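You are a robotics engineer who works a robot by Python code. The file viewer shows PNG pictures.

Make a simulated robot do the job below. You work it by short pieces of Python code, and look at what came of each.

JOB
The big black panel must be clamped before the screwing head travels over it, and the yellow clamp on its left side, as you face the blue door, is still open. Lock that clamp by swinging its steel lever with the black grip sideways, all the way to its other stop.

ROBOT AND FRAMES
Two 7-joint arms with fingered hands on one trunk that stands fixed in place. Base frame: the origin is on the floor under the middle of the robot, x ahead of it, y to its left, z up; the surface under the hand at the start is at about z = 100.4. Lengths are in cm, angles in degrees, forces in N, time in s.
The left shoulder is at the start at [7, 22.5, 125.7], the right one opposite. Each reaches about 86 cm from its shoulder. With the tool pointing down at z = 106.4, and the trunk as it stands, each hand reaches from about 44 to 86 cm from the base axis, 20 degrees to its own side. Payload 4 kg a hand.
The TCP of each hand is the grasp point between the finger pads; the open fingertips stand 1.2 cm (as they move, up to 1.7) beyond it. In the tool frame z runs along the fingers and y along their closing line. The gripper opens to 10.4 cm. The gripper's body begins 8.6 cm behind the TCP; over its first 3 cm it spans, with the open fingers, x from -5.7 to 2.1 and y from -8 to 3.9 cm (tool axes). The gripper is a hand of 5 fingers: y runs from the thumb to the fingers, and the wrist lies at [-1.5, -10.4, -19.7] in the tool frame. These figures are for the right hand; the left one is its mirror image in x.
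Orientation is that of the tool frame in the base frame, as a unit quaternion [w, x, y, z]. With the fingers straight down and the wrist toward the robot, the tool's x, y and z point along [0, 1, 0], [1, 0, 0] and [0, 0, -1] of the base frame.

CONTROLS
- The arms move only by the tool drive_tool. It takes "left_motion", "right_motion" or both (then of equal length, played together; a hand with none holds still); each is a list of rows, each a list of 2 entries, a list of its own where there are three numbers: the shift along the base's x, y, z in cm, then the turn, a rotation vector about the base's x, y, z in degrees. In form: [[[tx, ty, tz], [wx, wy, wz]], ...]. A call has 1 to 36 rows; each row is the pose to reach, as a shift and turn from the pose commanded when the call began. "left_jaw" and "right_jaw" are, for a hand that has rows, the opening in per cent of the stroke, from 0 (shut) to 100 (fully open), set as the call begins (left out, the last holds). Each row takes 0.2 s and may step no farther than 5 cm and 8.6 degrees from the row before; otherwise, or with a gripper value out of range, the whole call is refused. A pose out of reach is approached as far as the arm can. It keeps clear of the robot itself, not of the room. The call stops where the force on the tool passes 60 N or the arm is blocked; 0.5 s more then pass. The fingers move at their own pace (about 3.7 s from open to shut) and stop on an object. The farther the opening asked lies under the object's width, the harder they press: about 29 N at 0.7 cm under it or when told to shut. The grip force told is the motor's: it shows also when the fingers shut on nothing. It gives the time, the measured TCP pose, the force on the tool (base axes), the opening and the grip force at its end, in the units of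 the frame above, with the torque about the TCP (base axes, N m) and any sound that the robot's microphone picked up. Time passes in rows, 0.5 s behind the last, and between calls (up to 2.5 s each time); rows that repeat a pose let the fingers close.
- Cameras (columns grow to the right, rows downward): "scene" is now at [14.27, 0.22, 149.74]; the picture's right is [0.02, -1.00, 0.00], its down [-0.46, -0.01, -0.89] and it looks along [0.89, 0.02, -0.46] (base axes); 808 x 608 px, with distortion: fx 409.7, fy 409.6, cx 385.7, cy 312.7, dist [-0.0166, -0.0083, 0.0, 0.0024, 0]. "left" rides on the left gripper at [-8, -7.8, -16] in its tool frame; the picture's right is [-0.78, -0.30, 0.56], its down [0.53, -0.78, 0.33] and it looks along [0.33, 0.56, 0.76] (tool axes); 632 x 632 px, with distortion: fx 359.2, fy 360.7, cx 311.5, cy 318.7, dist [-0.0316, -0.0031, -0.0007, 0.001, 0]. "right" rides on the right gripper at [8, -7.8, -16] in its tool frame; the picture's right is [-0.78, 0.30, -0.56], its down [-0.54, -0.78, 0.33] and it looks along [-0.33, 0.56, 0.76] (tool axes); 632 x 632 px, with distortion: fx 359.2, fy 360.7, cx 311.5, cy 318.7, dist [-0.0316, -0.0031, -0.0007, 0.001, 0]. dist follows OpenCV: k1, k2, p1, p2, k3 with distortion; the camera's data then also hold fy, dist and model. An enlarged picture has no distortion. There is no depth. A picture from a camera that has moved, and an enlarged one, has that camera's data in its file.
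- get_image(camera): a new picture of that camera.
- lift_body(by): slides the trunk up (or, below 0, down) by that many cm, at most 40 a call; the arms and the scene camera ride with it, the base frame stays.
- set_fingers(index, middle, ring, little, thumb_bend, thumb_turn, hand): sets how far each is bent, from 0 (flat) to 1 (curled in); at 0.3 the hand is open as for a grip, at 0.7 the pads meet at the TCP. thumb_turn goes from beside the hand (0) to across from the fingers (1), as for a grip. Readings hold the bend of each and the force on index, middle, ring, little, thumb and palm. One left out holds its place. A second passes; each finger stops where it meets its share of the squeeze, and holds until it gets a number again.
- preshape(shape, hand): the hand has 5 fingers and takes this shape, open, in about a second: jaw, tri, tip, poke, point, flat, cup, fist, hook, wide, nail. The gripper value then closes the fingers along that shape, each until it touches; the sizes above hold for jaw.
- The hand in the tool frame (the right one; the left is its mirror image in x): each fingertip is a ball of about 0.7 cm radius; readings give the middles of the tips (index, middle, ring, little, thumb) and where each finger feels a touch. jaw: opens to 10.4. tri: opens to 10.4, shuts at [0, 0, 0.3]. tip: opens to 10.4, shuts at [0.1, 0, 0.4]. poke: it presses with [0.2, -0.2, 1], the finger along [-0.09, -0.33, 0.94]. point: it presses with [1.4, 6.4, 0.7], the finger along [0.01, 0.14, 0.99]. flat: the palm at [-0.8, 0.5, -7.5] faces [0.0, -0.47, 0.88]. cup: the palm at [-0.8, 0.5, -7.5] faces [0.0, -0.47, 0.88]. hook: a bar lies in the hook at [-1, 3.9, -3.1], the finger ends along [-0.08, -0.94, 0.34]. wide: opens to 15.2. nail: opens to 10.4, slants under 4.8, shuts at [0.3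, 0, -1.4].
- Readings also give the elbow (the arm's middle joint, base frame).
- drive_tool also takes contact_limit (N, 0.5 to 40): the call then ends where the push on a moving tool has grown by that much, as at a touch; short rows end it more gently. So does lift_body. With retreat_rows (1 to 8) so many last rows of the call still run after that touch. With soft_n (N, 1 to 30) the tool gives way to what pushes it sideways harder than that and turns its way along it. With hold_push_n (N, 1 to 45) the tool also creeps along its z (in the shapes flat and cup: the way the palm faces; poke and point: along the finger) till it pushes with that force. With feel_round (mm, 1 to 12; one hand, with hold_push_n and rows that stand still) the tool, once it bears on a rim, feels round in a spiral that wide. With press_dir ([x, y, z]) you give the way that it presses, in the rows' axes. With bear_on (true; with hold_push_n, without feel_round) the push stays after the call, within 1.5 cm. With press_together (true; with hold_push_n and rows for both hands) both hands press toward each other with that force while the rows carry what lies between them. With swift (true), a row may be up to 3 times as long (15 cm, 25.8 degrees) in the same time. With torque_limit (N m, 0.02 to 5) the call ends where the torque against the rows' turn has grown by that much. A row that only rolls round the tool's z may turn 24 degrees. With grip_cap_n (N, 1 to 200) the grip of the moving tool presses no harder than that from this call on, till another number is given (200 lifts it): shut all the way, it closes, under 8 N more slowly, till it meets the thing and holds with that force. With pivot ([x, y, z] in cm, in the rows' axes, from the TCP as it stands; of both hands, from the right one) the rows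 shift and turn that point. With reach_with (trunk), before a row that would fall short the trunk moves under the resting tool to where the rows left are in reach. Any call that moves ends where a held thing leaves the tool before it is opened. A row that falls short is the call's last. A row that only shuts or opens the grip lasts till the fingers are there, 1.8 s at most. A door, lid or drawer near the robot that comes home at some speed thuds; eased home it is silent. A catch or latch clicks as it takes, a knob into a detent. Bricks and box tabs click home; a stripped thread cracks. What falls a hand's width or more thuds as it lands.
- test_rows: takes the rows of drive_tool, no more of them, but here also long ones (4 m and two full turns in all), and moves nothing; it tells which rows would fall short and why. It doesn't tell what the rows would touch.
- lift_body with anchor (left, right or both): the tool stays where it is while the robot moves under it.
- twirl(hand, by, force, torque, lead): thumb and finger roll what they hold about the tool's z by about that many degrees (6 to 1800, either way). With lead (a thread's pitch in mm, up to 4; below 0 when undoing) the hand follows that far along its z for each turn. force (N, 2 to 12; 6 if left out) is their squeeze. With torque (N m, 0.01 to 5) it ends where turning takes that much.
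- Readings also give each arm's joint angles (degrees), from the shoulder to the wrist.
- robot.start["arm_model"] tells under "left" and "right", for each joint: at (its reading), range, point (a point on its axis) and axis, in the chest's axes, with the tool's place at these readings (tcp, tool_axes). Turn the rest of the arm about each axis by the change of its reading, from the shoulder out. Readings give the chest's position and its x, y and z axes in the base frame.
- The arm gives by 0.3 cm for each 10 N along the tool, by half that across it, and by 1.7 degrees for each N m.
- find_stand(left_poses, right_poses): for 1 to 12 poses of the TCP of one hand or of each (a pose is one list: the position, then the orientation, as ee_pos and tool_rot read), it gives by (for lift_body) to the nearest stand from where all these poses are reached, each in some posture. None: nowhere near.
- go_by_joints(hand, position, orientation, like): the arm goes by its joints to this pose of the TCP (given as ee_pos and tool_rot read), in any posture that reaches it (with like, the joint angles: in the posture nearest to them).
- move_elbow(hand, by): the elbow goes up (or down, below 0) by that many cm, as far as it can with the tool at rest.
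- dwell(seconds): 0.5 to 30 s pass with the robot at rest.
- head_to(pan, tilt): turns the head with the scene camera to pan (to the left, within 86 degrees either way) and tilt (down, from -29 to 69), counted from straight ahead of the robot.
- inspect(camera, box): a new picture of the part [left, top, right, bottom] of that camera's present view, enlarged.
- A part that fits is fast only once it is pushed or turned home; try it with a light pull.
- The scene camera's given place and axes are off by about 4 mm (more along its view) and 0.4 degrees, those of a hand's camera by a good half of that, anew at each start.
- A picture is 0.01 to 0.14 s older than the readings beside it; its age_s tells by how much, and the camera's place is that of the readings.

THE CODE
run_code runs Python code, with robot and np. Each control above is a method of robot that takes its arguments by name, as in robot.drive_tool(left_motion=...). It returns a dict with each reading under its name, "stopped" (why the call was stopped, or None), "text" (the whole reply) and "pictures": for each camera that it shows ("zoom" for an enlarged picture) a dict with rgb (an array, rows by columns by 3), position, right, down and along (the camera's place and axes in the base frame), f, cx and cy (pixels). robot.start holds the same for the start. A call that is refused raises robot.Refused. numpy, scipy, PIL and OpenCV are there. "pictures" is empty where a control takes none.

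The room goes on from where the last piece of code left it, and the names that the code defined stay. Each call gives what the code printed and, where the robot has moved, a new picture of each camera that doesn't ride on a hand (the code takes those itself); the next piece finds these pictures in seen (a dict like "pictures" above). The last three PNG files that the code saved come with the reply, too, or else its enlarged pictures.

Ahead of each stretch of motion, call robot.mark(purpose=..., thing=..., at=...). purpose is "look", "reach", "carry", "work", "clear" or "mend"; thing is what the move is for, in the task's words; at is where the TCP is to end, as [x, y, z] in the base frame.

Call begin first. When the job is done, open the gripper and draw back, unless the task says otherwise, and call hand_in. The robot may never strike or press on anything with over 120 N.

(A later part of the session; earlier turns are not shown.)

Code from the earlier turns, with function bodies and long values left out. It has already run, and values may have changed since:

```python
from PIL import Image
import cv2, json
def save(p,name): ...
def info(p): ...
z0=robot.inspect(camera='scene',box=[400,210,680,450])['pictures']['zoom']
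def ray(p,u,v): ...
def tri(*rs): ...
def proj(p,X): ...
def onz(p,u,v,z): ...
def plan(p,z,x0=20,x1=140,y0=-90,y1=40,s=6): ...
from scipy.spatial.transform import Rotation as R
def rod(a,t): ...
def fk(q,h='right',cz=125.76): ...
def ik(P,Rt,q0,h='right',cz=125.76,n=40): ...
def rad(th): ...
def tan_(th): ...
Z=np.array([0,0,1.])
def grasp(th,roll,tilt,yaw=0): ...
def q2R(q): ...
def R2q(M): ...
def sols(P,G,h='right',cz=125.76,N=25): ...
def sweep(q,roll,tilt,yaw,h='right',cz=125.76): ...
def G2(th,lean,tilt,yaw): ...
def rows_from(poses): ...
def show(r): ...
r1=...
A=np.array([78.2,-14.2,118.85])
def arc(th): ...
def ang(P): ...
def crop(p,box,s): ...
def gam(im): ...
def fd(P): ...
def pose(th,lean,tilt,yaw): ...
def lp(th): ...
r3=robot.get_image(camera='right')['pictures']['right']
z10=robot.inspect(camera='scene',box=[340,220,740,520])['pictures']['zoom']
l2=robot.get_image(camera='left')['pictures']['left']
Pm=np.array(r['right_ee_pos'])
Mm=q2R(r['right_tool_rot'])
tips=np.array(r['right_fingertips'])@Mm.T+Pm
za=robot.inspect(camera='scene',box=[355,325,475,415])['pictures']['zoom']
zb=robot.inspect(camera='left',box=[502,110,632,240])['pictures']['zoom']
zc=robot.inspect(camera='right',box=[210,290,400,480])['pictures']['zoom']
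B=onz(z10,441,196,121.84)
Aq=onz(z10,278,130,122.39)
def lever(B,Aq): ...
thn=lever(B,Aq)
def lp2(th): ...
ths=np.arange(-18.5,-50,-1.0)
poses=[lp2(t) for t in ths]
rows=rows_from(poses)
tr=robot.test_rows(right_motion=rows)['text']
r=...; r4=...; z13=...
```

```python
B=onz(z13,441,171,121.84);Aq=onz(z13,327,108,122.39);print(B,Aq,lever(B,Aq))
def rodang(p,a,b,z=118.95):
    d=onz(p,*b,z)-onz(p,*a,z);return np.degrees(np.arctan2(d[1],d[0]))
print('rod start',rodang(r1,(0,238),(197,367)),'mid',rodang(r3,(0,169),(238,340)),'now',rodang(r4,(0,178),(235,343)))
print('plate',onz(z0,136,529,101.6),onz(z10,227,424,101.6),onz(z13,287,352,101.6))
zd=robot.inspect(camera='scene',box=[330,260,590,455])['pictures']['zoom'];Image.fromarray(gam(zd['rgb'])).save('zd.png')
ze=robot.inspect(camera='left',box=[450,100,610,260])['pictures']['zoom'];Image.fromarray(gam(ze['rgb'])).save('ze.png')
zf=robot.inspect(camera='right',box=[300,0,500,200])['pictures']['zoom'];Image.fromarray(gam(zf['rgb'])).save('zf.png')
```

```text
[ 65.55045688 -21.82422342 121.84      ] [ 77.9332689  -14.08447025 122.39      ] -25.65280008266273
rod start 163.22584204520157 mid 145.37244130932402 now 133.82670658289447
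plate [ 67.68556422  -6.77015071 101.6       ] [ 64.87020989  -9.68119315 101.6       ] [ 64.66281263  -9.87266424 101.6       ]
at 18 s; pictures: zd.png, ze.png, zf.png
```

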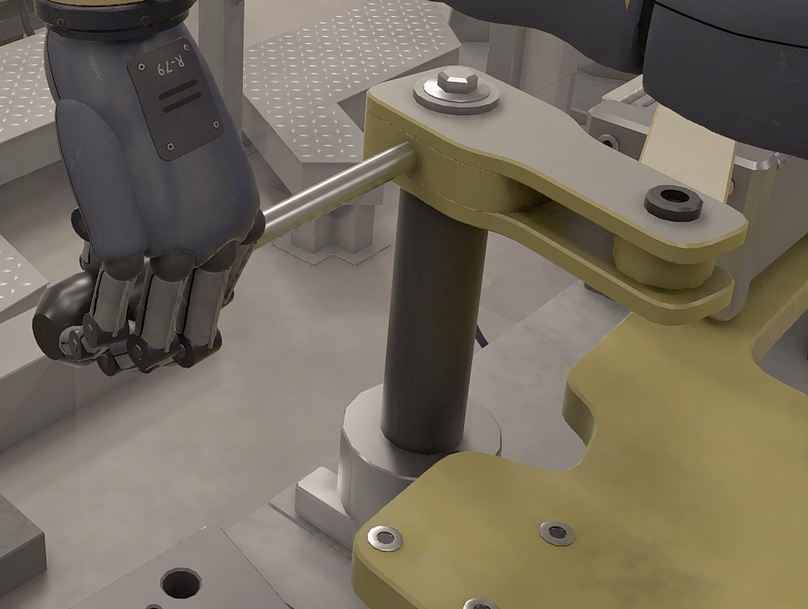

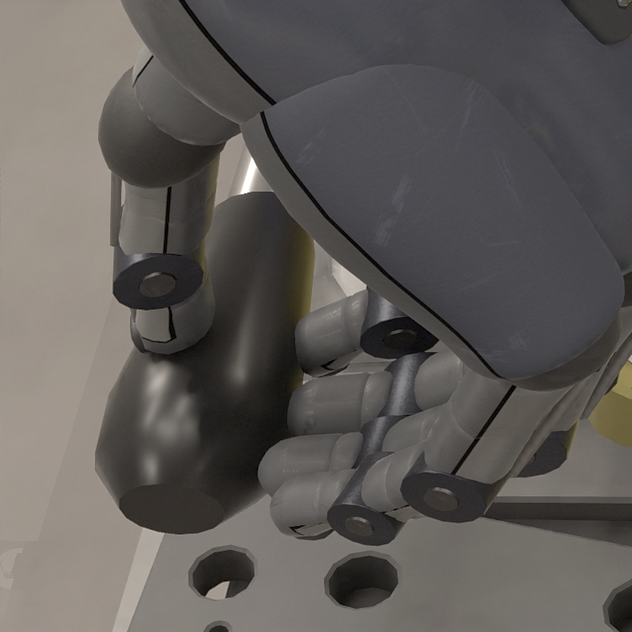

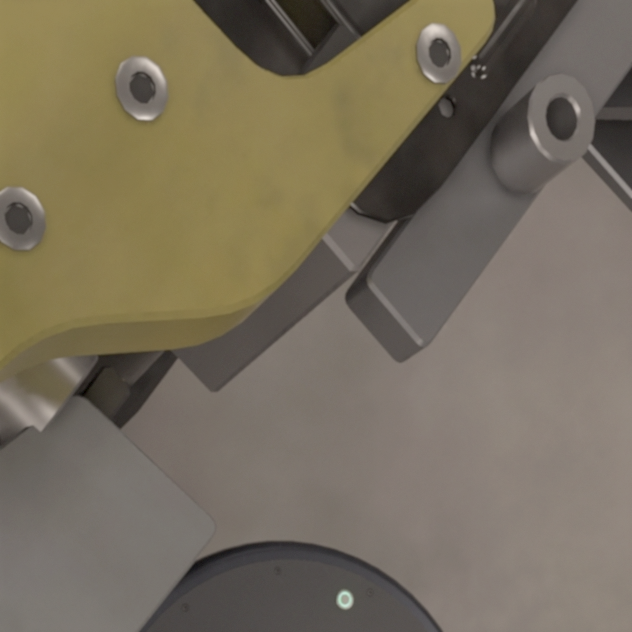

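```python
Pm=np.array(r['right_ee_pos'])
rows=[]
for d in np.arange(0.6,4.3,0.6):
    M=rod(Z,np.radians(-d));rows.append([(A+M@(Pm-A)-Pm).tolist(),[0,0,0]])
robot.mark(purpose='work',thing='steel lever with the black grip',at=(Pm+rows[-1][0]).tolist())
r=robot.drive_tool(right_motion=rows,contact_limit=30);show(r)
print(ang(r['right_ee_pos']))
r5=robot.get_image(camera='right')['pictures']['right'];save(r5,'r5.png')
zg=robot.inspect(camera='scene',box=[330,260,590,455])['pictures']['zoom'];Image.fromarray(gam(zg['rgb'])).save('zg.png')
zh=robot.inspect(camera='left',box=[450,100,610,260])['pictures']['zoom'];Image.fromarray(gam(zh['rgb'])).save('zh.png')
```

```text
stopped stopped in row 5 (right hand): the held thing left the tool; the commanded pose is now the measured one
time_s: 20.2
right_ee_pos: [60.51, 4.34, 119.56]
right_tool_rot: [-0.242, 0.899, -0.351, 0.099]
right_force: [-10.2, -9.7, 1.0]
right_wrist_torque: [-0.2, 0.18, -0.01]
right_opening: 2.99
right_grip_force: 4.8
right_shape: jaw
right_bend: [0.55, 0.54, 0.58, 0.63, 0.61, 1.0]
right_finger forces: [9.0, 3.9, 0.8, 0.0, 0.0, 0.0]
right_fingertips: [[0.55, 2.59, 0.49], [-1.13, 2.64, 0.37], [-2.79, 2.39, 0.01], [-4.38, 1.87, -1.22], [-0.01, -1.68, 0.22]]
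right_touch: [[0.55, 2.22, 0.69], [-1.09, 2.39, 0.8], [-2.49, 1.99, 0.34], -, -]
right_joint angles: [110.1, -5.4, -97.2, 44.7, -69.7, 104.7, 3.2]
right_elbow: [37.55, -17.5, 136.92]
right joints allow a turn about the tool's z of: [360.0, -280.0]
trunk travel left (down, up): [-75.3, 18.7]
chest position: [-0.14, -0.21, 125.72]
head pan, tilt: [1.4, 27.5]
stopped in row 5 (right hand): the held thing left the tool; the commanded pose is now the measured one
(np.float64(-28.091261679164962), np.float64(25.625528287237323))
at 21 s; pictures: scene, r5.png, zg.png, zh.png
```

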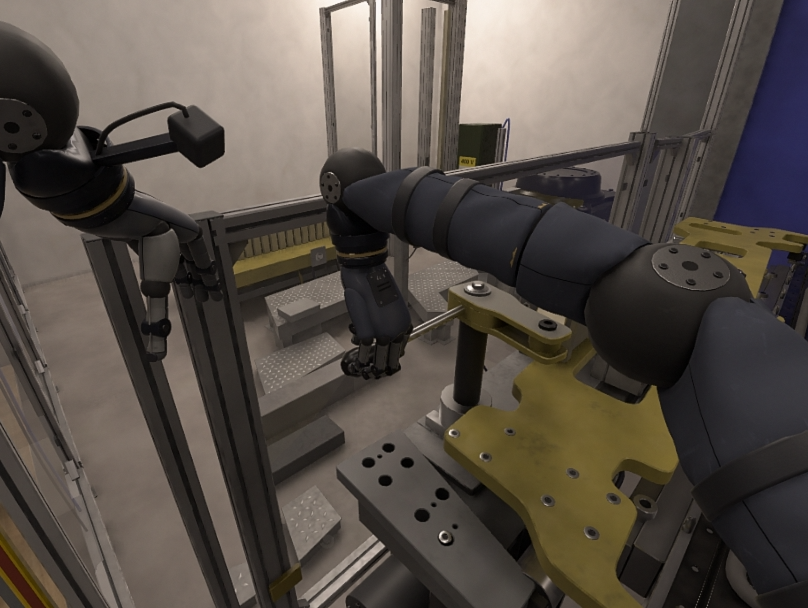

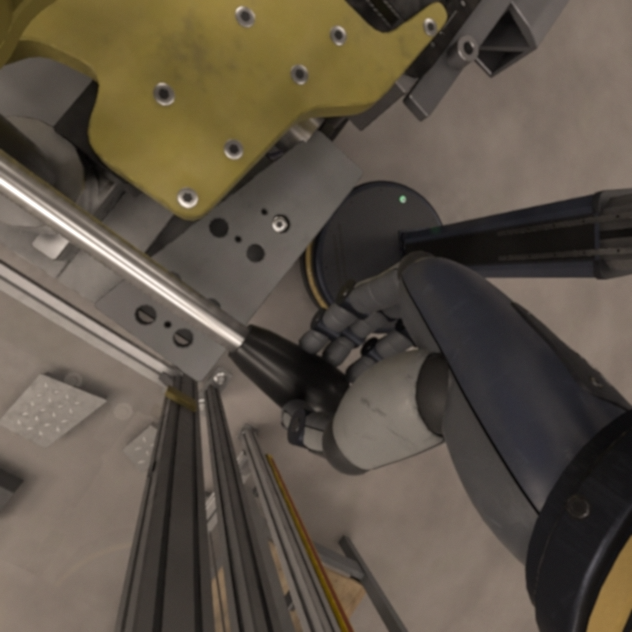

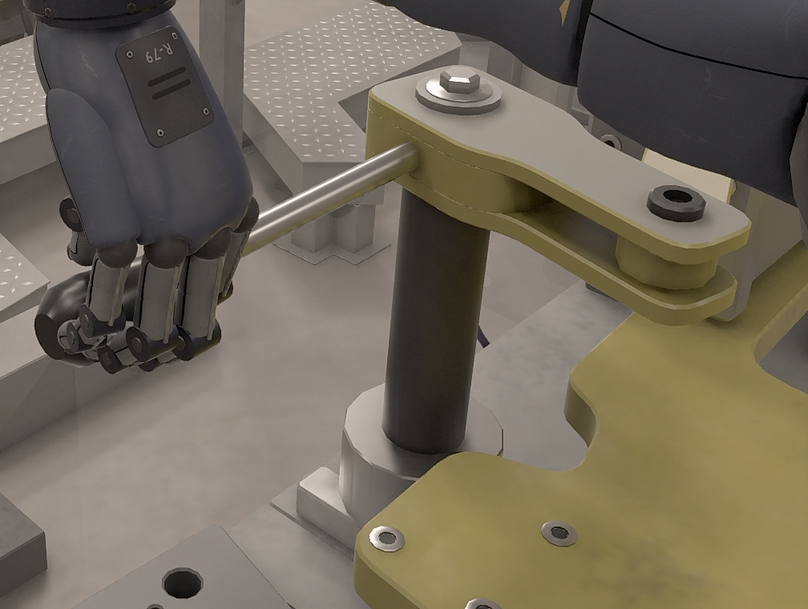

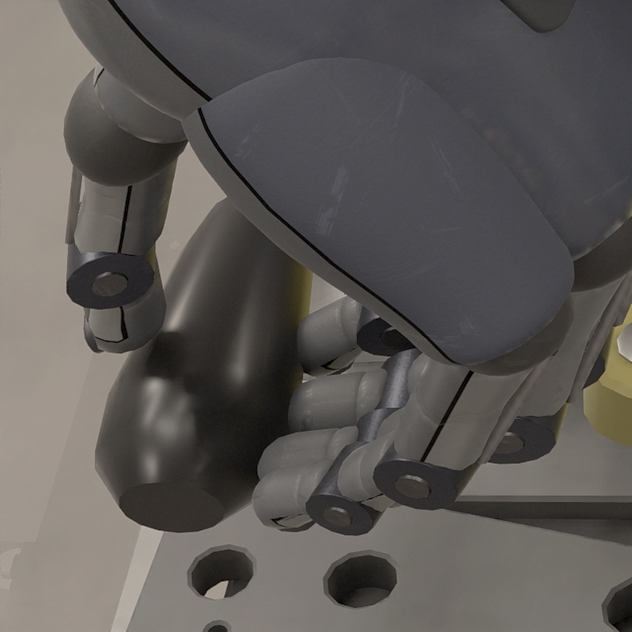

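```python
Pm=np.array(r['right_ee_pos'])
rows=[]
for d in np.arange(0.7,5.0,0.7):
    M=rod(Z,np.radians(-d));rows.append([(A+M@(Pm-A)-Pm).tolist(),[0,0,0]])
robot.mark(purpose='work',thing='steel lever with the black grip',at=(Pm+rows[-1][0]).tolist())
r=robot.drive_tool(right_motion=rows,contact_limit=27);show(r)
print(ang(r['right_ee_pos']))
zi=robot.inspect(camera='scene',box=[330,260,590,455])['pictures']['zoom'];Image.fromarray(gam(zi['rgb'])).save('zi.png')
zj=robot.inspect(camera='left',box=[450,100,610,260])['pictures']['zoom'];Image.fromarray(gam(zj['rgb'])).save('zj.png')
```

```text
stopped None
time_s: 23.4
right_ee_pos: [61.15, 5.06, 120.14]
right_tool_rot: [-0.234, 0.901, -0.352, 0.099]
right_force: [-26.1, -21.6, 6.4]
right_wrist_torque: [-0.59, 0.72, -0.03]
right_opening: 4.51
right_grip_force: 5.2
right_shape: jaw
right_bend: [0.48, 0.47, 0.51, 0.63, 0.61, 1.0]
right_finger forces: [17.3, 14.4, 2.2, 0.0, 0.0, 0.1]
right_fingertips: [[0.53, 3.49, 0.51], [-1.21, 3.75, 0.48], [-2.83, 3.33, -0.03], [-4.38, 1.87, -1.22], [-0.01, -1.68, 0.22]]
right_touch: [[0.49, 3.27, 0.68], [-1.25, 3.39, 0.79], [-2.58, 2.91, 0.27], -, -]
right_joint angles: [109.2, -12.5, -98.2, 31.0, -70.9, 107.8, -3.3]
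right_elbow: [37.01, -13.51, 136.03]
right joints allow a turn about the tool's z of: [40.0, -280.0]
trunk travel left (down, up): [-75.3, 18.7]
chest position: [-0.78, -0.45, 125.83]
head pan, tilt: [1.4, 27.5]
(np.float64(-30.23027739845698), np.float64(25.72256013696926))
at 24 s; pictures: scene, zi.png, zj.png
```

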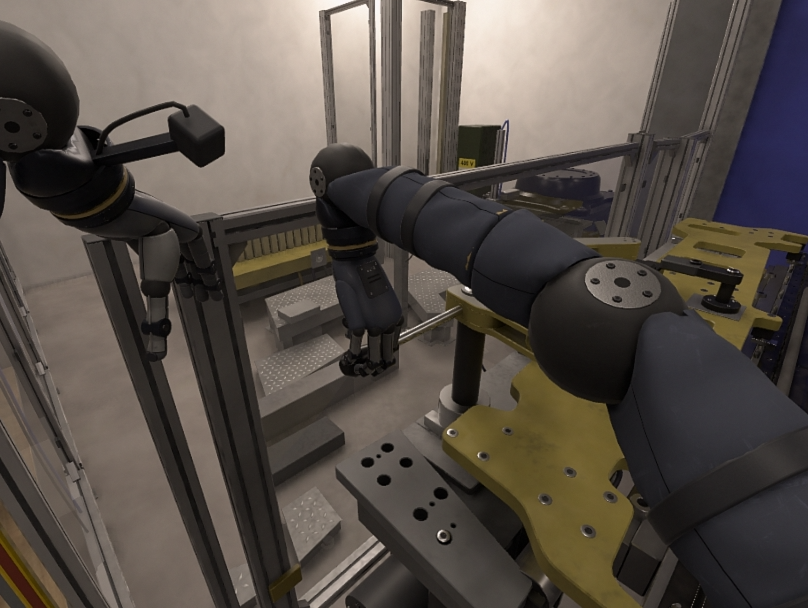

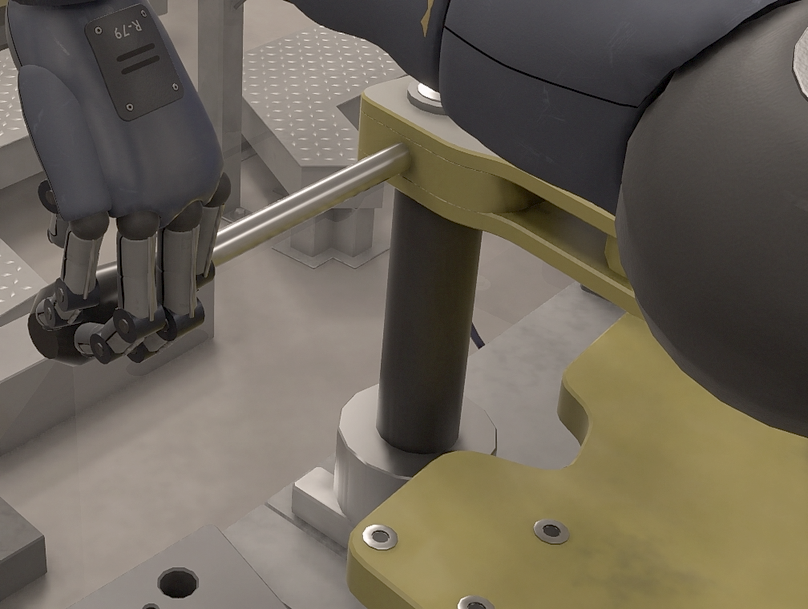

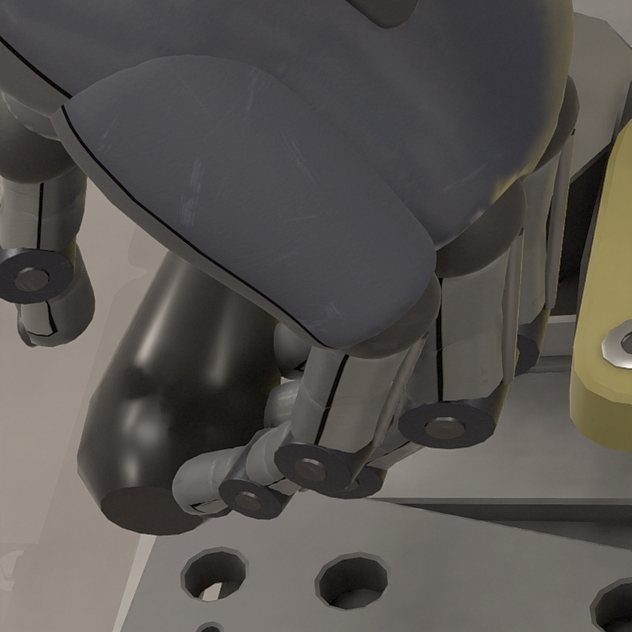

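```python
print('knob end',onz(ze,171,508,118.85),onz(zh,171,506,118.85),onz(zj,153,510,118.85))
cmdP=Pm+np.array(rows[-1][0]);cmdR=q2R([-0.242,0.899,-0.351,0.099])
zt_=cmdR[:,2];back=2.4*tan_(-30)
poses=[(cmdP+back*s,cmdR) for s in (0.2,0.42,0.62,0.78,0.9,1.0)]
Pa=cmdP+back;Pb=Pa-8*zt_;Pend=np.array([54,-10,133.])
Rend=G2(25,8,0,0);rv=R.from_matrix(Rend@cmdR.T).as_rotvec()
for t in np.linspace(0,1,19)[1:]:
    s=3*t*t-2*t**3
    P=(1-s)**2*Pa+2*s*(1-s)*Pb+s*s*Pend
    u=np.clip((t-0.25)/0.75,0,1);u=3*u*u-2*u**3
    poses.append((P,R.from_rotvec(rv*u).as_matrix()@cmdR))
rows=rows_from(poses)
tr=robot.test_rows(right_motion=rows)['text'];print(tr)
if 'every row' in tr:
    robot.mark(purpose='clear',thing='steel lever with the black grip',at=Pend.tolist())
    r=robot.drive_tool(right_motion=rows,right_jaw=100);show(r)
    zk=robot.inspect(camera='scene',box=[330,260,590,455])['pictures']['zoom'];Image.fromarray(gam(zk['rgb'])).save('zk.png')
    zl=robot.inspect(camera='left',box=[450,100,610,260])['pictures']['zoom'];Image.fromarray(gam(zl['rgb'])).save('zl.png')
    zm=robot.inspect(camera='scene',box=[540,205,808,406])['pictures']['zoom'];save(zm,'zm.png')
```

```text
knob end [ 57.56970345   6.95631333 118.85      ] [ 57.6947851    6.91730241 118.85      ] [ 57.51142539   6.93219362 118.85      ]
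every row is in reach
right fingertips at the last pose, as now bent (base frame): [[55.5, -12.8, 131.7], [53.8, -13.2, 131.6], [52.2, -13.2, 132.2], [50.5, -12.1, 133.6], [54.3, -7.8, 132.8]]
stopped None
time_s: 31.4
right_ee_pos: [54.5, -9.38, 132.7]
right_tool_rot: [-0.079, 0.995, 0.063, 0.002]
right_force: [0.4, -0.4, 0.9]
right_wrist_torque: [-0.01, 0.0, -0.02]
right_opening: 9.91
right_grip_force: 0.1
right_shape: jaw
right_bend: [0.3, 0.3, 0.31, 0.32, 0.33, 0.97]
right_finger forces: [0.0, 0.0, 0.0, 0.0, 0.1, 0.1]
right_fingertips: [[0.54, 5.95, 0.33], [-1.17, 5.97, 0.43], [-2.83, 5.9, -0.03], [-4.31, 5.6, -1.86], [-0.01, -5.93, 0.21]]
right_joint angles: [135.4, 6.9, -115.0, 63.3, -65.6, 114.1, -54.3]
right_elbow: [30.93, -24.46, 148.69]
right joints allow a turn about the tool's z of: [20.0, -130.0]
trunk travel left (down, up): [-75.3, 18.7]
chest position: [0.05, -0.0, 125.9]
head pan, tilt: [1.4, 27.5]
at 31 s; pictures: scene, zk.png, zl.png, zm.png
```

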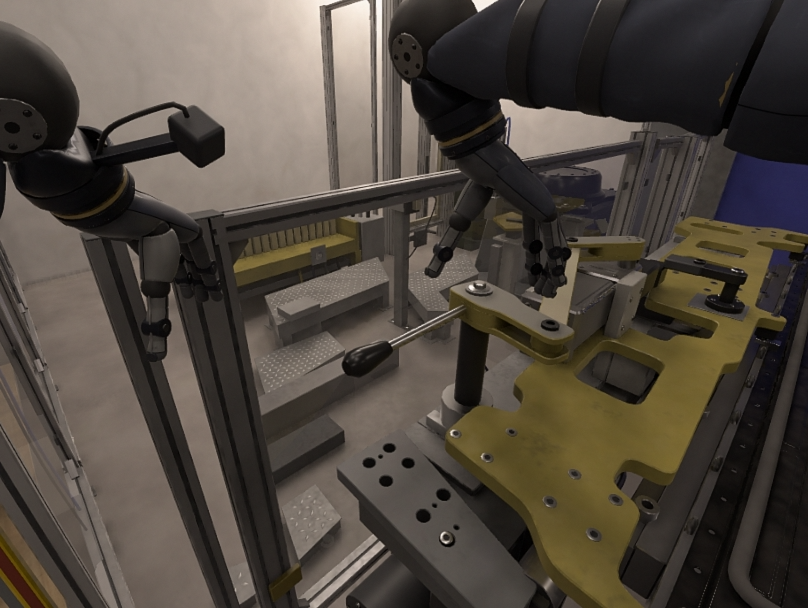

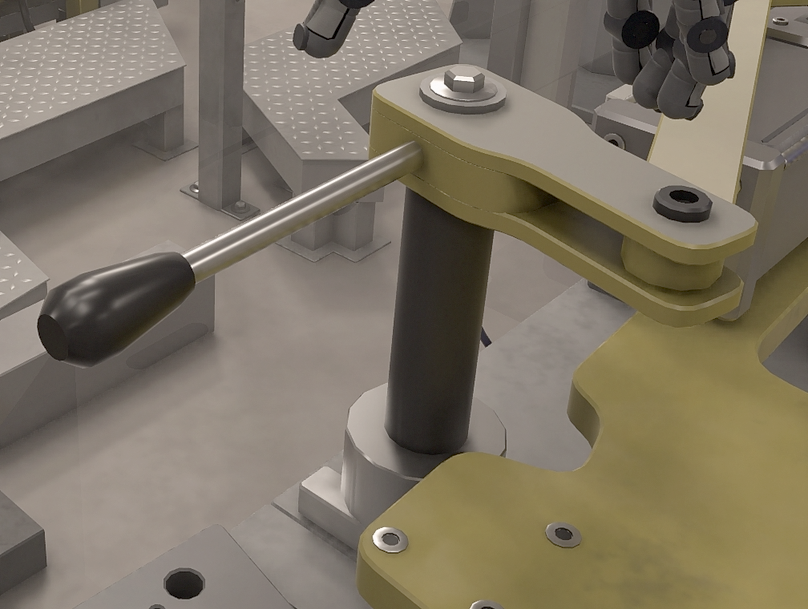

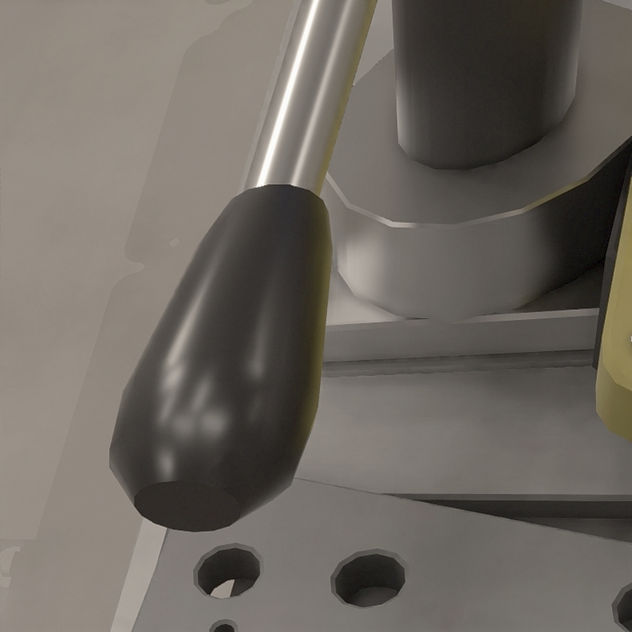

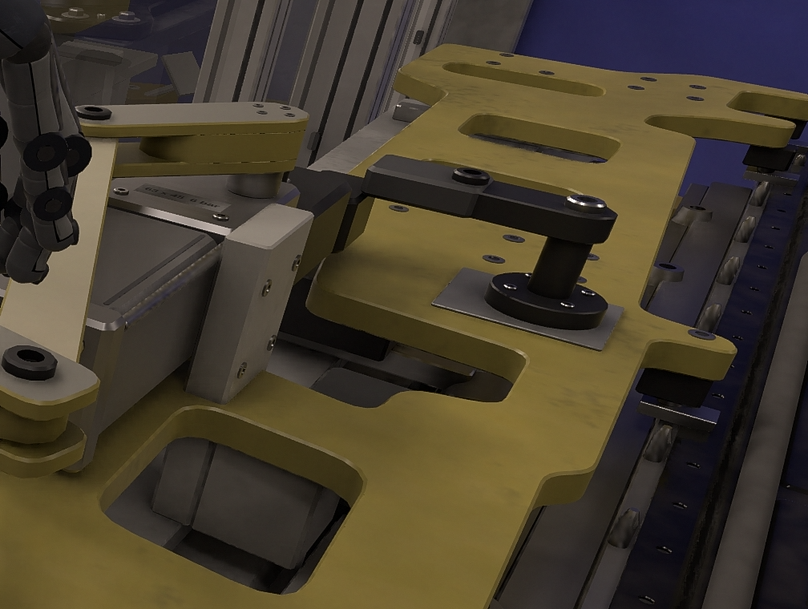

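```python
print('knob end now',onz(zl,187,505,118.85),'pressed',onz(zj,153,510,118.85))
print('pressed',lever(onz(zd,673,196,121.84),onz(zd,457,76,122.39)),'now',lever(onz(zk,682,197,121.84),onz(zk,463,74,122.39)))
print('plate',onz(zk,390,539,101.6)-onz(z0,136,529,101.6))
```

```text
knob end now [ 57.51905926   6.95389432 118.85      ] pressed [ 57.51142539   6.93219362 118.85      ]
pressed -25.776374693700795 now -26.088316368440584
plate [-3.09887702 -3.16603465  0.        ]
at 31 s; pictures: none, as the robot has not moved
```

Request:
hand_in()

```text
Handed in.
```

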